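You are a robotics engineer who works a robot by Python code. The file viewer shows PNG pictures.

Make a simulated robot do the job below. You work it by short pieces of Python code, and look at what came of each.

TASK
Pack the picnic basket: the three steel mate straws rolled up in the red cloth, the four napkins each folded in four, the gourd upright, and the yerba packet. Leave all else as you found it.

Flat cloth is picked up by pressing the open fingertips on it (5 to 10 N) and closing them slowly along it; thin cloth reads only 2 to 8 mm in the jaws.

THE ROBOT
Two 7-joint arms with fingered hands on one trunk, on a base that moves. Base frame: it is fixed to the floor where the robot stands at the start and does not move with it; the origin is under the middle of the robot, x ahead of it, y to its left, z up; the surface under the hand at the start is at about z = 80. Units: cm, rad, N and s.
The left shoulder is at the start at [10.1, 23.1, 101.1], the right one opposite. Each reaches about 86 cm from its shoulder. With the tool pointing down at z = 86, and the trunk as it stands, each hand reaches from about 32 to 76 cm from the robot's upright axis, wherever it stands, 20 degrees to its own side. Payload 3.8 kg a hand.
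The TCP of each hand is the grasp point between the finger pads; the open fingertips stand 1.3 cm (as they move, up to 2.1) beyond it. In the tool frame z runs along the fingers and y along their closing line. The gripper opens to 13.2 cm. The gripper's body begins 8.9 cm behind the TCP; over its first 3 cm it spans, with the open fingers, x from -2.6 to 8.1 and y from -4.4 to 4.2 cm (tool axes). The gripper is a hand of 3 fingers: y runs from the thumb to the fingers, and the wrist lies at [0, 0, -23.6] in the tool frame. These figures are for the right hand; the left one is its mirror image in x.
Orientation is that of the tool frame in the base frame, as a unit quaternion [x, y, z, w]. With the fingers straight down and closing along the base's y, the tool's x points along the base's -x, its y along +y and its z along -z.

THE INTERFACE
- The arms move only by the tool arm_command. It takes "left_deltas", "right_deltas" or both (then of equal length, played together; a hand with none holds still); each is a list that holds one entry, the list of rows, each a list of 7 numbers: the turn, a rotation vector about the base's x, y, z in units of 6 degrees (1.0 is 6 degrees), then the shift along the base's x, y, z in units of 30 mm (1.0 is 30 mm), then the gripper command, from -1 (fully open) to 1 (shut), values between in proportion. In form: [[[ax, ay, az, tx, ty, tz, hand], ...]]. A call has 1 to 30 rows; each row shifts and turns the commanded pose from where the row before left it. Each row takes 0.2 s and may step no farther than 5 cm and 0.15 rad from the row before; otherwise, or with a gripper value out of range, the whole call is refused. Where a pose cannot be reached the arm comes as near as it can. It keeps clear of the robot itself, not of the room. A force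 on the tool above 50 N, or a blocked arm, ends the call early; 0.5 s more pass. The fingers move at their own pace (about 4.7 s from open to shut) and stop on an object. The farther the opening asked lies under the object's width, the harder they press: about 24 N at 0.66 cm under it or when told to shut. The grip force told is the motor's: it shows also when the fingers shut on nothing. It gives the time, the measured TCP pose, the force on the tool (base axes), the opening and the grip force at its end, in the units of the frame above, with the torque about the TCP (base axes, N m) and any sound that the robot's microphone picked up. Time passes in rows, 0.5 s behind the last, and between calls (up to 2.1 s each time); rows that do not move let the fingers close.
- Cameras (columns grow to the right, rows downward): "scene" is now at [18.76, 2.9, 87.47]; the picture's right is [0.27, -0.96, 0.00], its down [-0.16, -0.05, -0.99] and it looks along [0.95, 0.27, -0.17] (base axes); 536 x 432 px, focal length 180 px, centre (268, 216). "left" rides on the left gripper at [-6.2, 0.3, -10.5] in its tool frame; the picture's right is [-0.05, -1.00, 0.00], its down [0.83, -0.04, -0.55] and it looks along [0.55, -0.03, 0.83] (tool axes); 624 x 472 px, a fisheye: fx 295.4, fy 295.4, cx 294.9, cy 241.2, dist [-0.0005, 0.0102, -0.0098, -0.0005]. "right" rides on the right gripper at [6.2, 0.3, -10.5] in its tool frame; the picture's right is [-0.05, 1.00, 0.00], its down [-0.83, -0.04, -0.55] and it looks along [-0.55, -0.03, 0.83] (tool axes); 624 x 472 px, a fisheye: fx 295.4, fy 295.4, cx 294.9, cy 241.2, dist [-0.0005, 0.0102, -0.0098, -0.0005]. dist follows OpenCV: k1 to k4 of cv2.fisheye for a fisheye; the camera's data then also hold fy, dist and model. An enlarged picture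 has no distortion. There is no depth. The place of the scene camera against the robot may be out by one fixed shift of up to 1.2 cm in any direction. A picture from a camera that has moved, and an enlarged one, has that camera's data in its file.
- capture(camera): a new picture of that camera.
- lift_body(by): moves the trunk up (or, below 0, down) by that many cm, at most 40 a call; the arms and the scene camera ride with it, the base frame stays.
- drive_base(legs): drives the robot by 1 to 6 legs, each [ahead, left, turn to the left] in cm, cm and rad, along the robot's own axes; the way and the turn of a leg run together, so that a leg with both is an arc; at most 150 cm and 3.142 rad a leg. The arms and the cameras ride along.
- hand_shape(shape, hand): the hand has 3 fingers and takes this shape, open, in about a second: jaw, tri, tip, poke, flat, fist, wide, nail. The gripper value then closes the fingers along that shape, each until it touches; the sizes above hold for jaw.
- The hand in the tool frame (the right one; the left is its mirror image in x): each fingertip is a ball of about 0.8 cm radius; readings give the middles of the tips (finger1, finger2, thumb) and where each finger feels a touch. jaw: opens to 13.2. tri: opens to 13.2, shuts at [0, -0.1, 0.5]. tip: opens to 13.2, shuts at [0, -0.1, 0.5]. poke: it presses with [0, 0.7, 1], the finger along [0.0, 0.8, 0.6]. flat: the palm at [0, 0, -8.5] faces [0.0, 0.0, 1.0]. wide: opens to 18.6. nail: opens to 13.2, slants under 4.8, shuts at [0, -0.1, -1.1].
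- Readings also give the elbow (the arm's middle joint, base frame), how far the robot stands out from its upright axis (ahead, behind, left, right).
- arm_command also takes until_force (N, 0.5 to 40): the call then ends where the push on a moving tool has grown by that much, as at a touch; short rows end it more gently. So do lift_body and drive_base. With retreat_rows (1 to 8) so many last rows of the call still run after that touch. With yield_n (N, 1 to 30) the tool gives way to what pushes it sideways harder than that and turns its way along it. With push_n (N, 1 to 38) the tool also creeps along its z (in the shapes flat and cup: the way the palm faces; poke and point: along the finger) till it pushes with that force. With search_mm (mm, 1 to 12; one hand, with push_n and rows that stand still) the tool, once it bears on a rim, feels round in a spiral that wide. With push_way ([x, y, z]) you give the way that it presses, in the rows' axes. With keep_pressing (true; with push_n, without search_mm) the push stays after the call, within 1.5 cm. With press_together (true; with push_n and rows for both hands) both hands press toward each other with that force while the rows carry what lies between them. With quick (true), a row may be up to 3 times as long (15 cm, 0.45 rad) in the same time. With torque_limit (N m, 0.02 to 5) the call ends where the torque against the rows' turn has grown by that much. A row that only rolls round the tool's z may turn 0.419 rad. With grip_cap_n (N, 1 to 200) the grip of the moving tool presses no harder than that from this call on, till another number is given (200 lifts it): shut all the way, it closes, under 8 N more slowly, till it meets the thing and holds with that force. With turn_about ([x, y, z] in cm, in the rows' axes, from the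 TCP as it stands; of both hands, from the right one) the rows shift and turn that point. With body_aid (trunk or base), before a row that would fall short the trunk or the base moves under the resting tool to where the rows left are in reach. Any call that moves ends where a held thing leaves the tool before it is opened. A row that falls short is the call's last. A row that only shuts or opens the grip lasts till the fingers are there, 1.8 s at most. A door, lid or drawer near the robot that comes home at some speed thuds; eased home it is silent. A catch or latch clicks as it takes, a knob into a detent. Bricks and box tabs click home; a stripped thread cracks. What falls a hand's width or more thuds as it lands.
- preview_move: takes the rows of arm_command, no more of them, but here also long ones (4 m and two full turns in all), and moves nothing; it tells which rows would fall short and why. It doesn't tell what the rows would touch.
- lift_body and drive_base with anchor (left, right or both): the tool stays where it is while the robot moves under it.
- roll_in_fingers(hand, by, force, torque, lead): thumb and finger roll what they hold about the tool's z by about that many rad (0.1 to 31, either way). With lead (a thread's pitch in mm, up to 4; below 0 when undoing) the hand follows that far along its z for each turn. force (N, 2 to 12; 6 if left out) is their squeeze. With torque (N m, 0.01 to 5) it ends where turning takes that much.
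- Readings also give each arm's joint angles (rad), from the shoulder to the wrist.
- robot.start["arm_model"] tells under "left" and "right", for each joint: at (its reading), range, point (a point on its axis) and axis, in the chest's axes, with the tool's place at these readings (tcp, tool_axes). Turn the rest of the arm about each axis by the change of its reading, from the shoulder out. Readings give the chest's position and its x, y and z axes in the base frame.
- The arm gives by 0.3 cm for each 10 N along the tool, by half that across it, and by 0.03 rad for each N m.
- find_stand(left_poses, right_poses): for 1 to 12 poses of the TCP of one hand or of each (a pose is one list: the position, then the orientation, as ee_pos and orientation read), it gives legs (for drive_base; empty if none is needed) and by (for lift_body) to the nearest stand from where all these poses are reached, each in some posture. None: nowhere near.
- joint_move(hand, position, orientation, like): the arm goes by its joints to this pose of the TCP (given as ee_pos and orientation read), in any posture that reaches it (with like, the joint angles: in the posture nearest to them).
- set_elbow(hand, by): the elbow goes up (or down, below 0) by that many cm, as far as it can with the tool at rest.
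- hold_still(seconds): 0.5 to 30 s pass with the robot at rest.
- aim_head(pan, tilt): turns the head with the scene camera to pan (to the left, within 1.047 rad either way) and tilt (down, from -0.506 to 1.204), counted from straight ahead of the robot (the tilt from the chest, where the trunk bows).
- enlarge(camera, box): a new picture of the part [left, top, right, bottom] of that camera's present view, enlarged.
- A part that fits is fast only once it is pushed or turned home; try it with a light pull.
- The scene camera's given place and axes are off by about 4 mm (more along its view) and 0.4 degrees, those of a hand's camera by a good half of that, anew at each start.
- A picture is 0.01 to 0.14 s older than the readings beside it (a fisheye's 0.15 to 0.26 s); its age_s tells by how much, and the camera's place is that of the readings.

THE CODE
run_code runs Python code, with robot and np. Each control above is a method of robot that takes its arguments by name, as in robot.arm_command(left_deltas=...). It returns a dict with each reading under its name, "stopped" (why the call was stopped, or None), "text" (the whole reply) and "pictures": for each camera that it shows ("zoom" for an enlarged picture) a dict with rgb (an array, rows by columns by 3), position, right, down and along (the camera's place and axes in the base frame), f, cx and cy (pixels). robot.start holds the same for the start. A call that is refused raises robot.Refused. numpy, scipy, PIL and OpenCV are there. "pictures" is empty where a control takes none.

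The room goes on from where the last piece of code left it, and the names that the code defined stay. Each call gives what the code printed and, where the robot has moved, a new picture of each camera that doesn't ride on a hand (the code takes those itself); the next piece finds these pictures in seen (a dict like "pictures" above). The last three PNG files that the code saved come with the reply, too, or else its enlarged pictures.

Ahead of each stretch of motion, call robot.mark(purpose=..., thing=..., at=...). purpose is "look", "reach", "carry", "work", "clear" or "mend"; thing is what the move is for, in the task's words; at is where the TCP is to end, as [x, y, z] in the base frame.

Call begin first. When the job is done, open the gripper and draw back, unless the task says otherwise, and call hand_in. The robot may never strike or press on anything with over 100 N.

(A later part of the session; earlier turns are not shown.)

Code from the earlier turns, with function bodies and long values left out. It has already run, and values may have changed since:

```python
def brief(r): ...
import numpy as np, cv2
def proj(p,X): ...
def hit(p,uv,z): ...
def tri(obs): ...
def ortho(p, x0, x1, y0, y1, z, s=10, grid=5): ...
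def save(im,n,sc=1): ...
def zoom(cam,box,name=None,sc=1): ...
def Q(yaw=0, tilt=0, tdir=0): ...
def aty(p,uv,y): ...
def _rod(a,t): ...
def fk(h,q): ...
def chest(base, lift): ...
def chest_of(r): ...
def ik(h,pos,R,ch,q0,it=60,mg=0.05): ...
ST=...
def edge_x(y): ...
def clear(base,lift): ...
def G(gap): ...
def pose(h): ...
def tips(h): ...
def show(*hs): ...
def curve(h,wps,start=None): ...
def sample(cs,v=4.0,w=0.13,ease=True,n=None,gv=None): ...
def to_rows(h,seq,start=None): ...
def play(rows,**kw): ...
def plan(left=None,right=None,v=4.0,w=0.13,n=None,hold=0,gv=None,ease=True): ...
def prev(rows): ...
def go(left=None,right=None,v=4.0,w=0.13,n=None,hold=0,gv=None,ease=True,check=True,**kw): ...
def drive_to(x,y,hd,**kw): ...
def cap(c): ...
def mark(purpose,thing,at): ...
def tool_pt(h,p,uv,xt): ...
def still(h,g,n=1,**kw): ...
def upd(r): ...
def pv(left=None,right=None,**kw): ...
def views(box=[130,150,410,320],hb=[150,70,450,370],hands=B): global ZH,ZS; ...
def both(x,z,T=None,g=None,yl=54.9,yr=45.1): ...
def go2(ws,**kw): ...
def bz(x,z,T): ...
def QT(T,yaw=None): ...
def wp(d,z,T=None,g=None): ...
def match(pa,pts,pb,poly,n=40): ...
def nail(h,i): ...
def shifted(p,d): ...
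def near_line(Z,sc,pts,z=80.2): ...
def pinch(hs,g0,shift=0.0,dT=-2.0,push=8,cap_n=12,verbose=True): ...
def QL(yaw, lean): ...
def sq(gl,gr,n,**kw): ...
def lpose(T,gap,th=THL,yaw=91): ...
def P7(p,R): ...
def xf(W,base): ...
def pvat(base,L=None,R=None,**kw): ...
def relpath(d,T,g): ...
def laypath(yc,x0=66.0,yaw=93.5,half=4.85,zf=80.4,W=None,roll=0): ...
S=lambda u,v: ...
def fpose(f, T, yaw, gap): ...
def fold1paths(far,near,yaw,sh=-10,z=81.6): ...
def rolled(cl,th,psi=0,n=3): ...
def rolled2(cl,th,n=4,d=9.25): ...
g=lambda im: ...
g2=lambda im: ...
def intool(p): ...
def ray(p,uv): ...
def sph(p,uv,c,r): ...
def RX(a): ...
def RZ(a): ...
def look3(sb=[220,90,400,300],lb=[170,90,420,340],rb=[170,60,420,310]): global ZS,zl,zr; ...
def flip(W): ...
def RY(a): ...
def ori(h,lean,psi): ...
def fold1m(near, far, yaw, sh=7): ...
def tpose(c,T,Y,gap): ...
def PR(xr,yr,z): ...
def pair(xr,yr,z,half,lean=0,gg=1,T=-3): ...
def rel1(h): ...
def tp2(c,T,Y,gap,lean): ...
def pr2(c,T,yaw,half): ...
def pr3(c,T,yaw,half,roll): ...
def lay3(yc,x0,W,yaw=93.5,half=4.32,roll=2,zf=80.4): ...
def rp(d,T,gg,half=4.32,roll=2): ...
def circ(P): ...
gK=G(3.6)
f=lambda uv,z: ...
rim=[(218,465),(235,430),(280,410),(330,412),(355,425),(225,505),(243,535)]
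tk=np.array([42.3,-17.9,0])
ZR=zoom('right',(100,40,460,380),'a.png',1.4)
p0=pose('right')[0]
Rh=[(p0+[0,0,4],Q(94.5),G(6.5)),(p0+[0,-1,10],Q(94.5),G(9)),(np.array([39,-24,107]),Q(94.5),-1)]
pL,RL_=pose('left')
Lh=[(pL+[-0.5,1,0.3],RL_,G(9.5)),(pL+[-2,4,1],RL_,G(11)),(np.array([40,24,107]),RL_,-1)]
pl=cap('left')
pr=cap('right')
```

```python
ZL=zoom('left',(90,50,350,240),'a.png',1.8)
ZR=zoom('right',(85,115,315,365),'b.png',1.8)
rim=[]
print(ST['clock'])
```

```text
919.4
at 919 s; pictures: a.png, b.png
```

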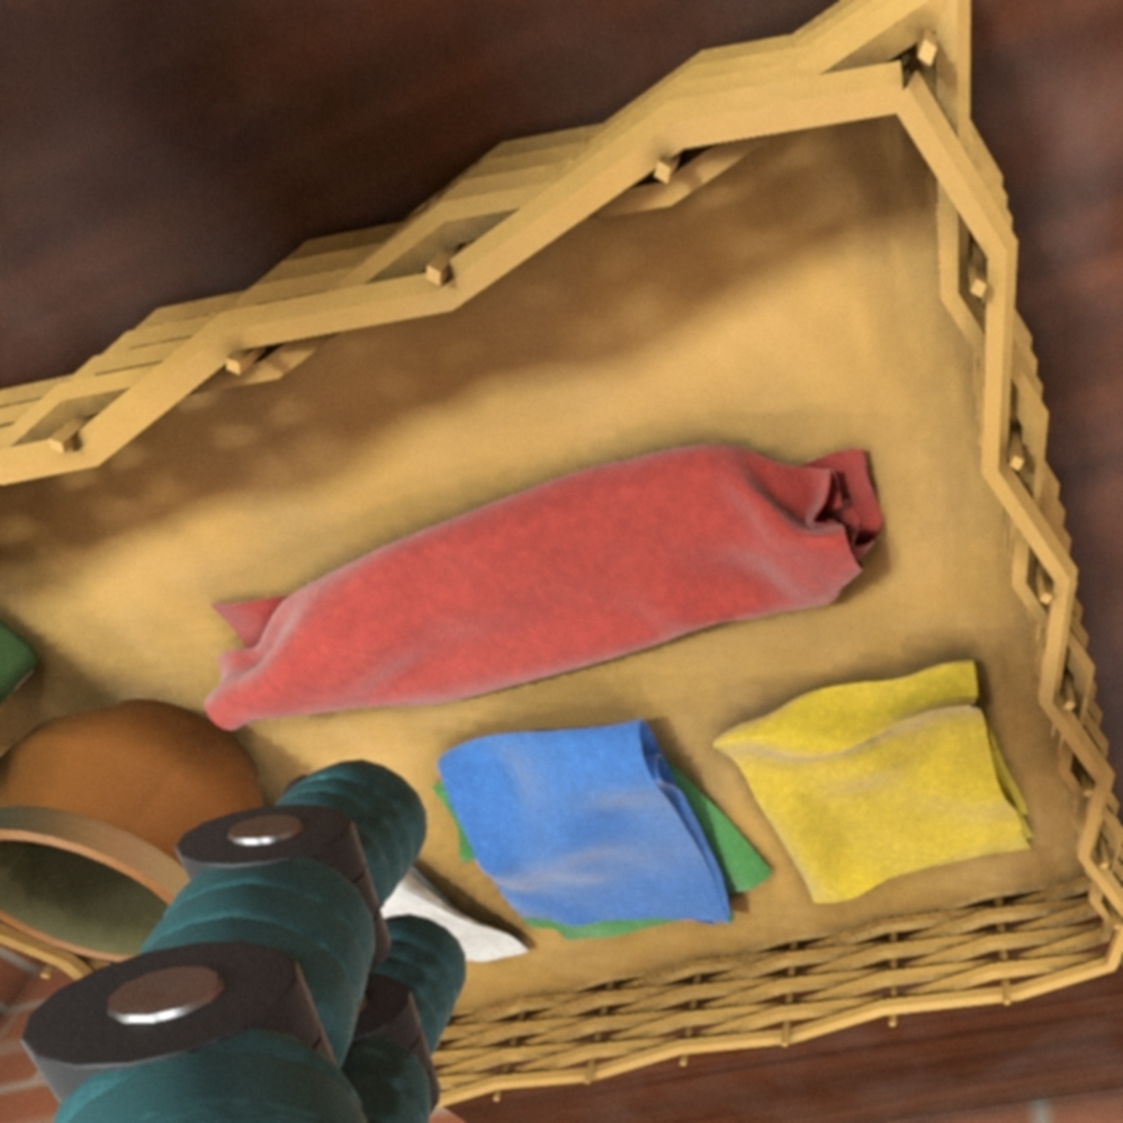

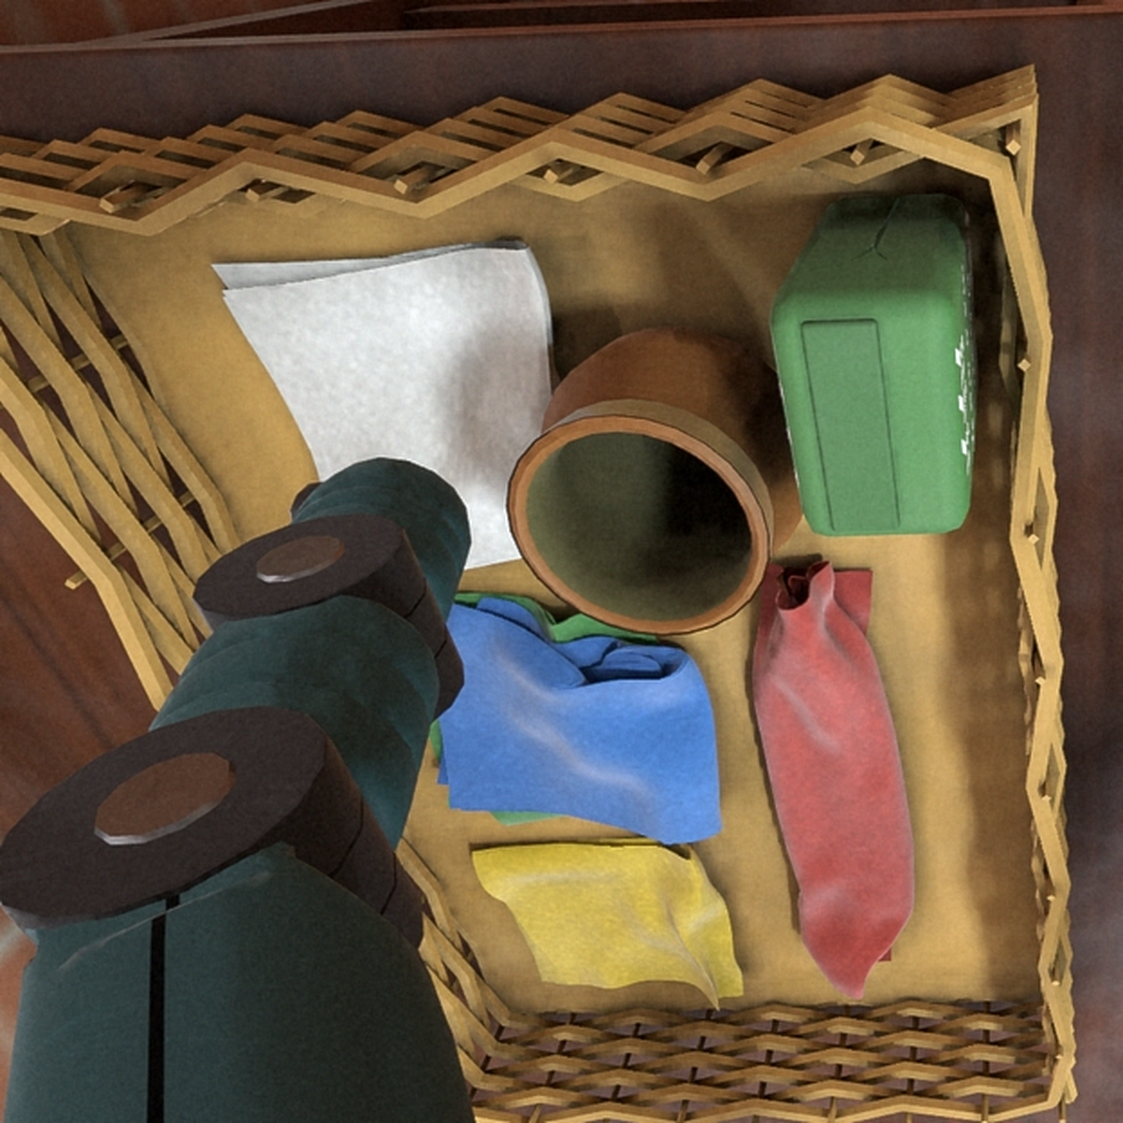

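Request:
hand_in()

```text
Handed in.
```

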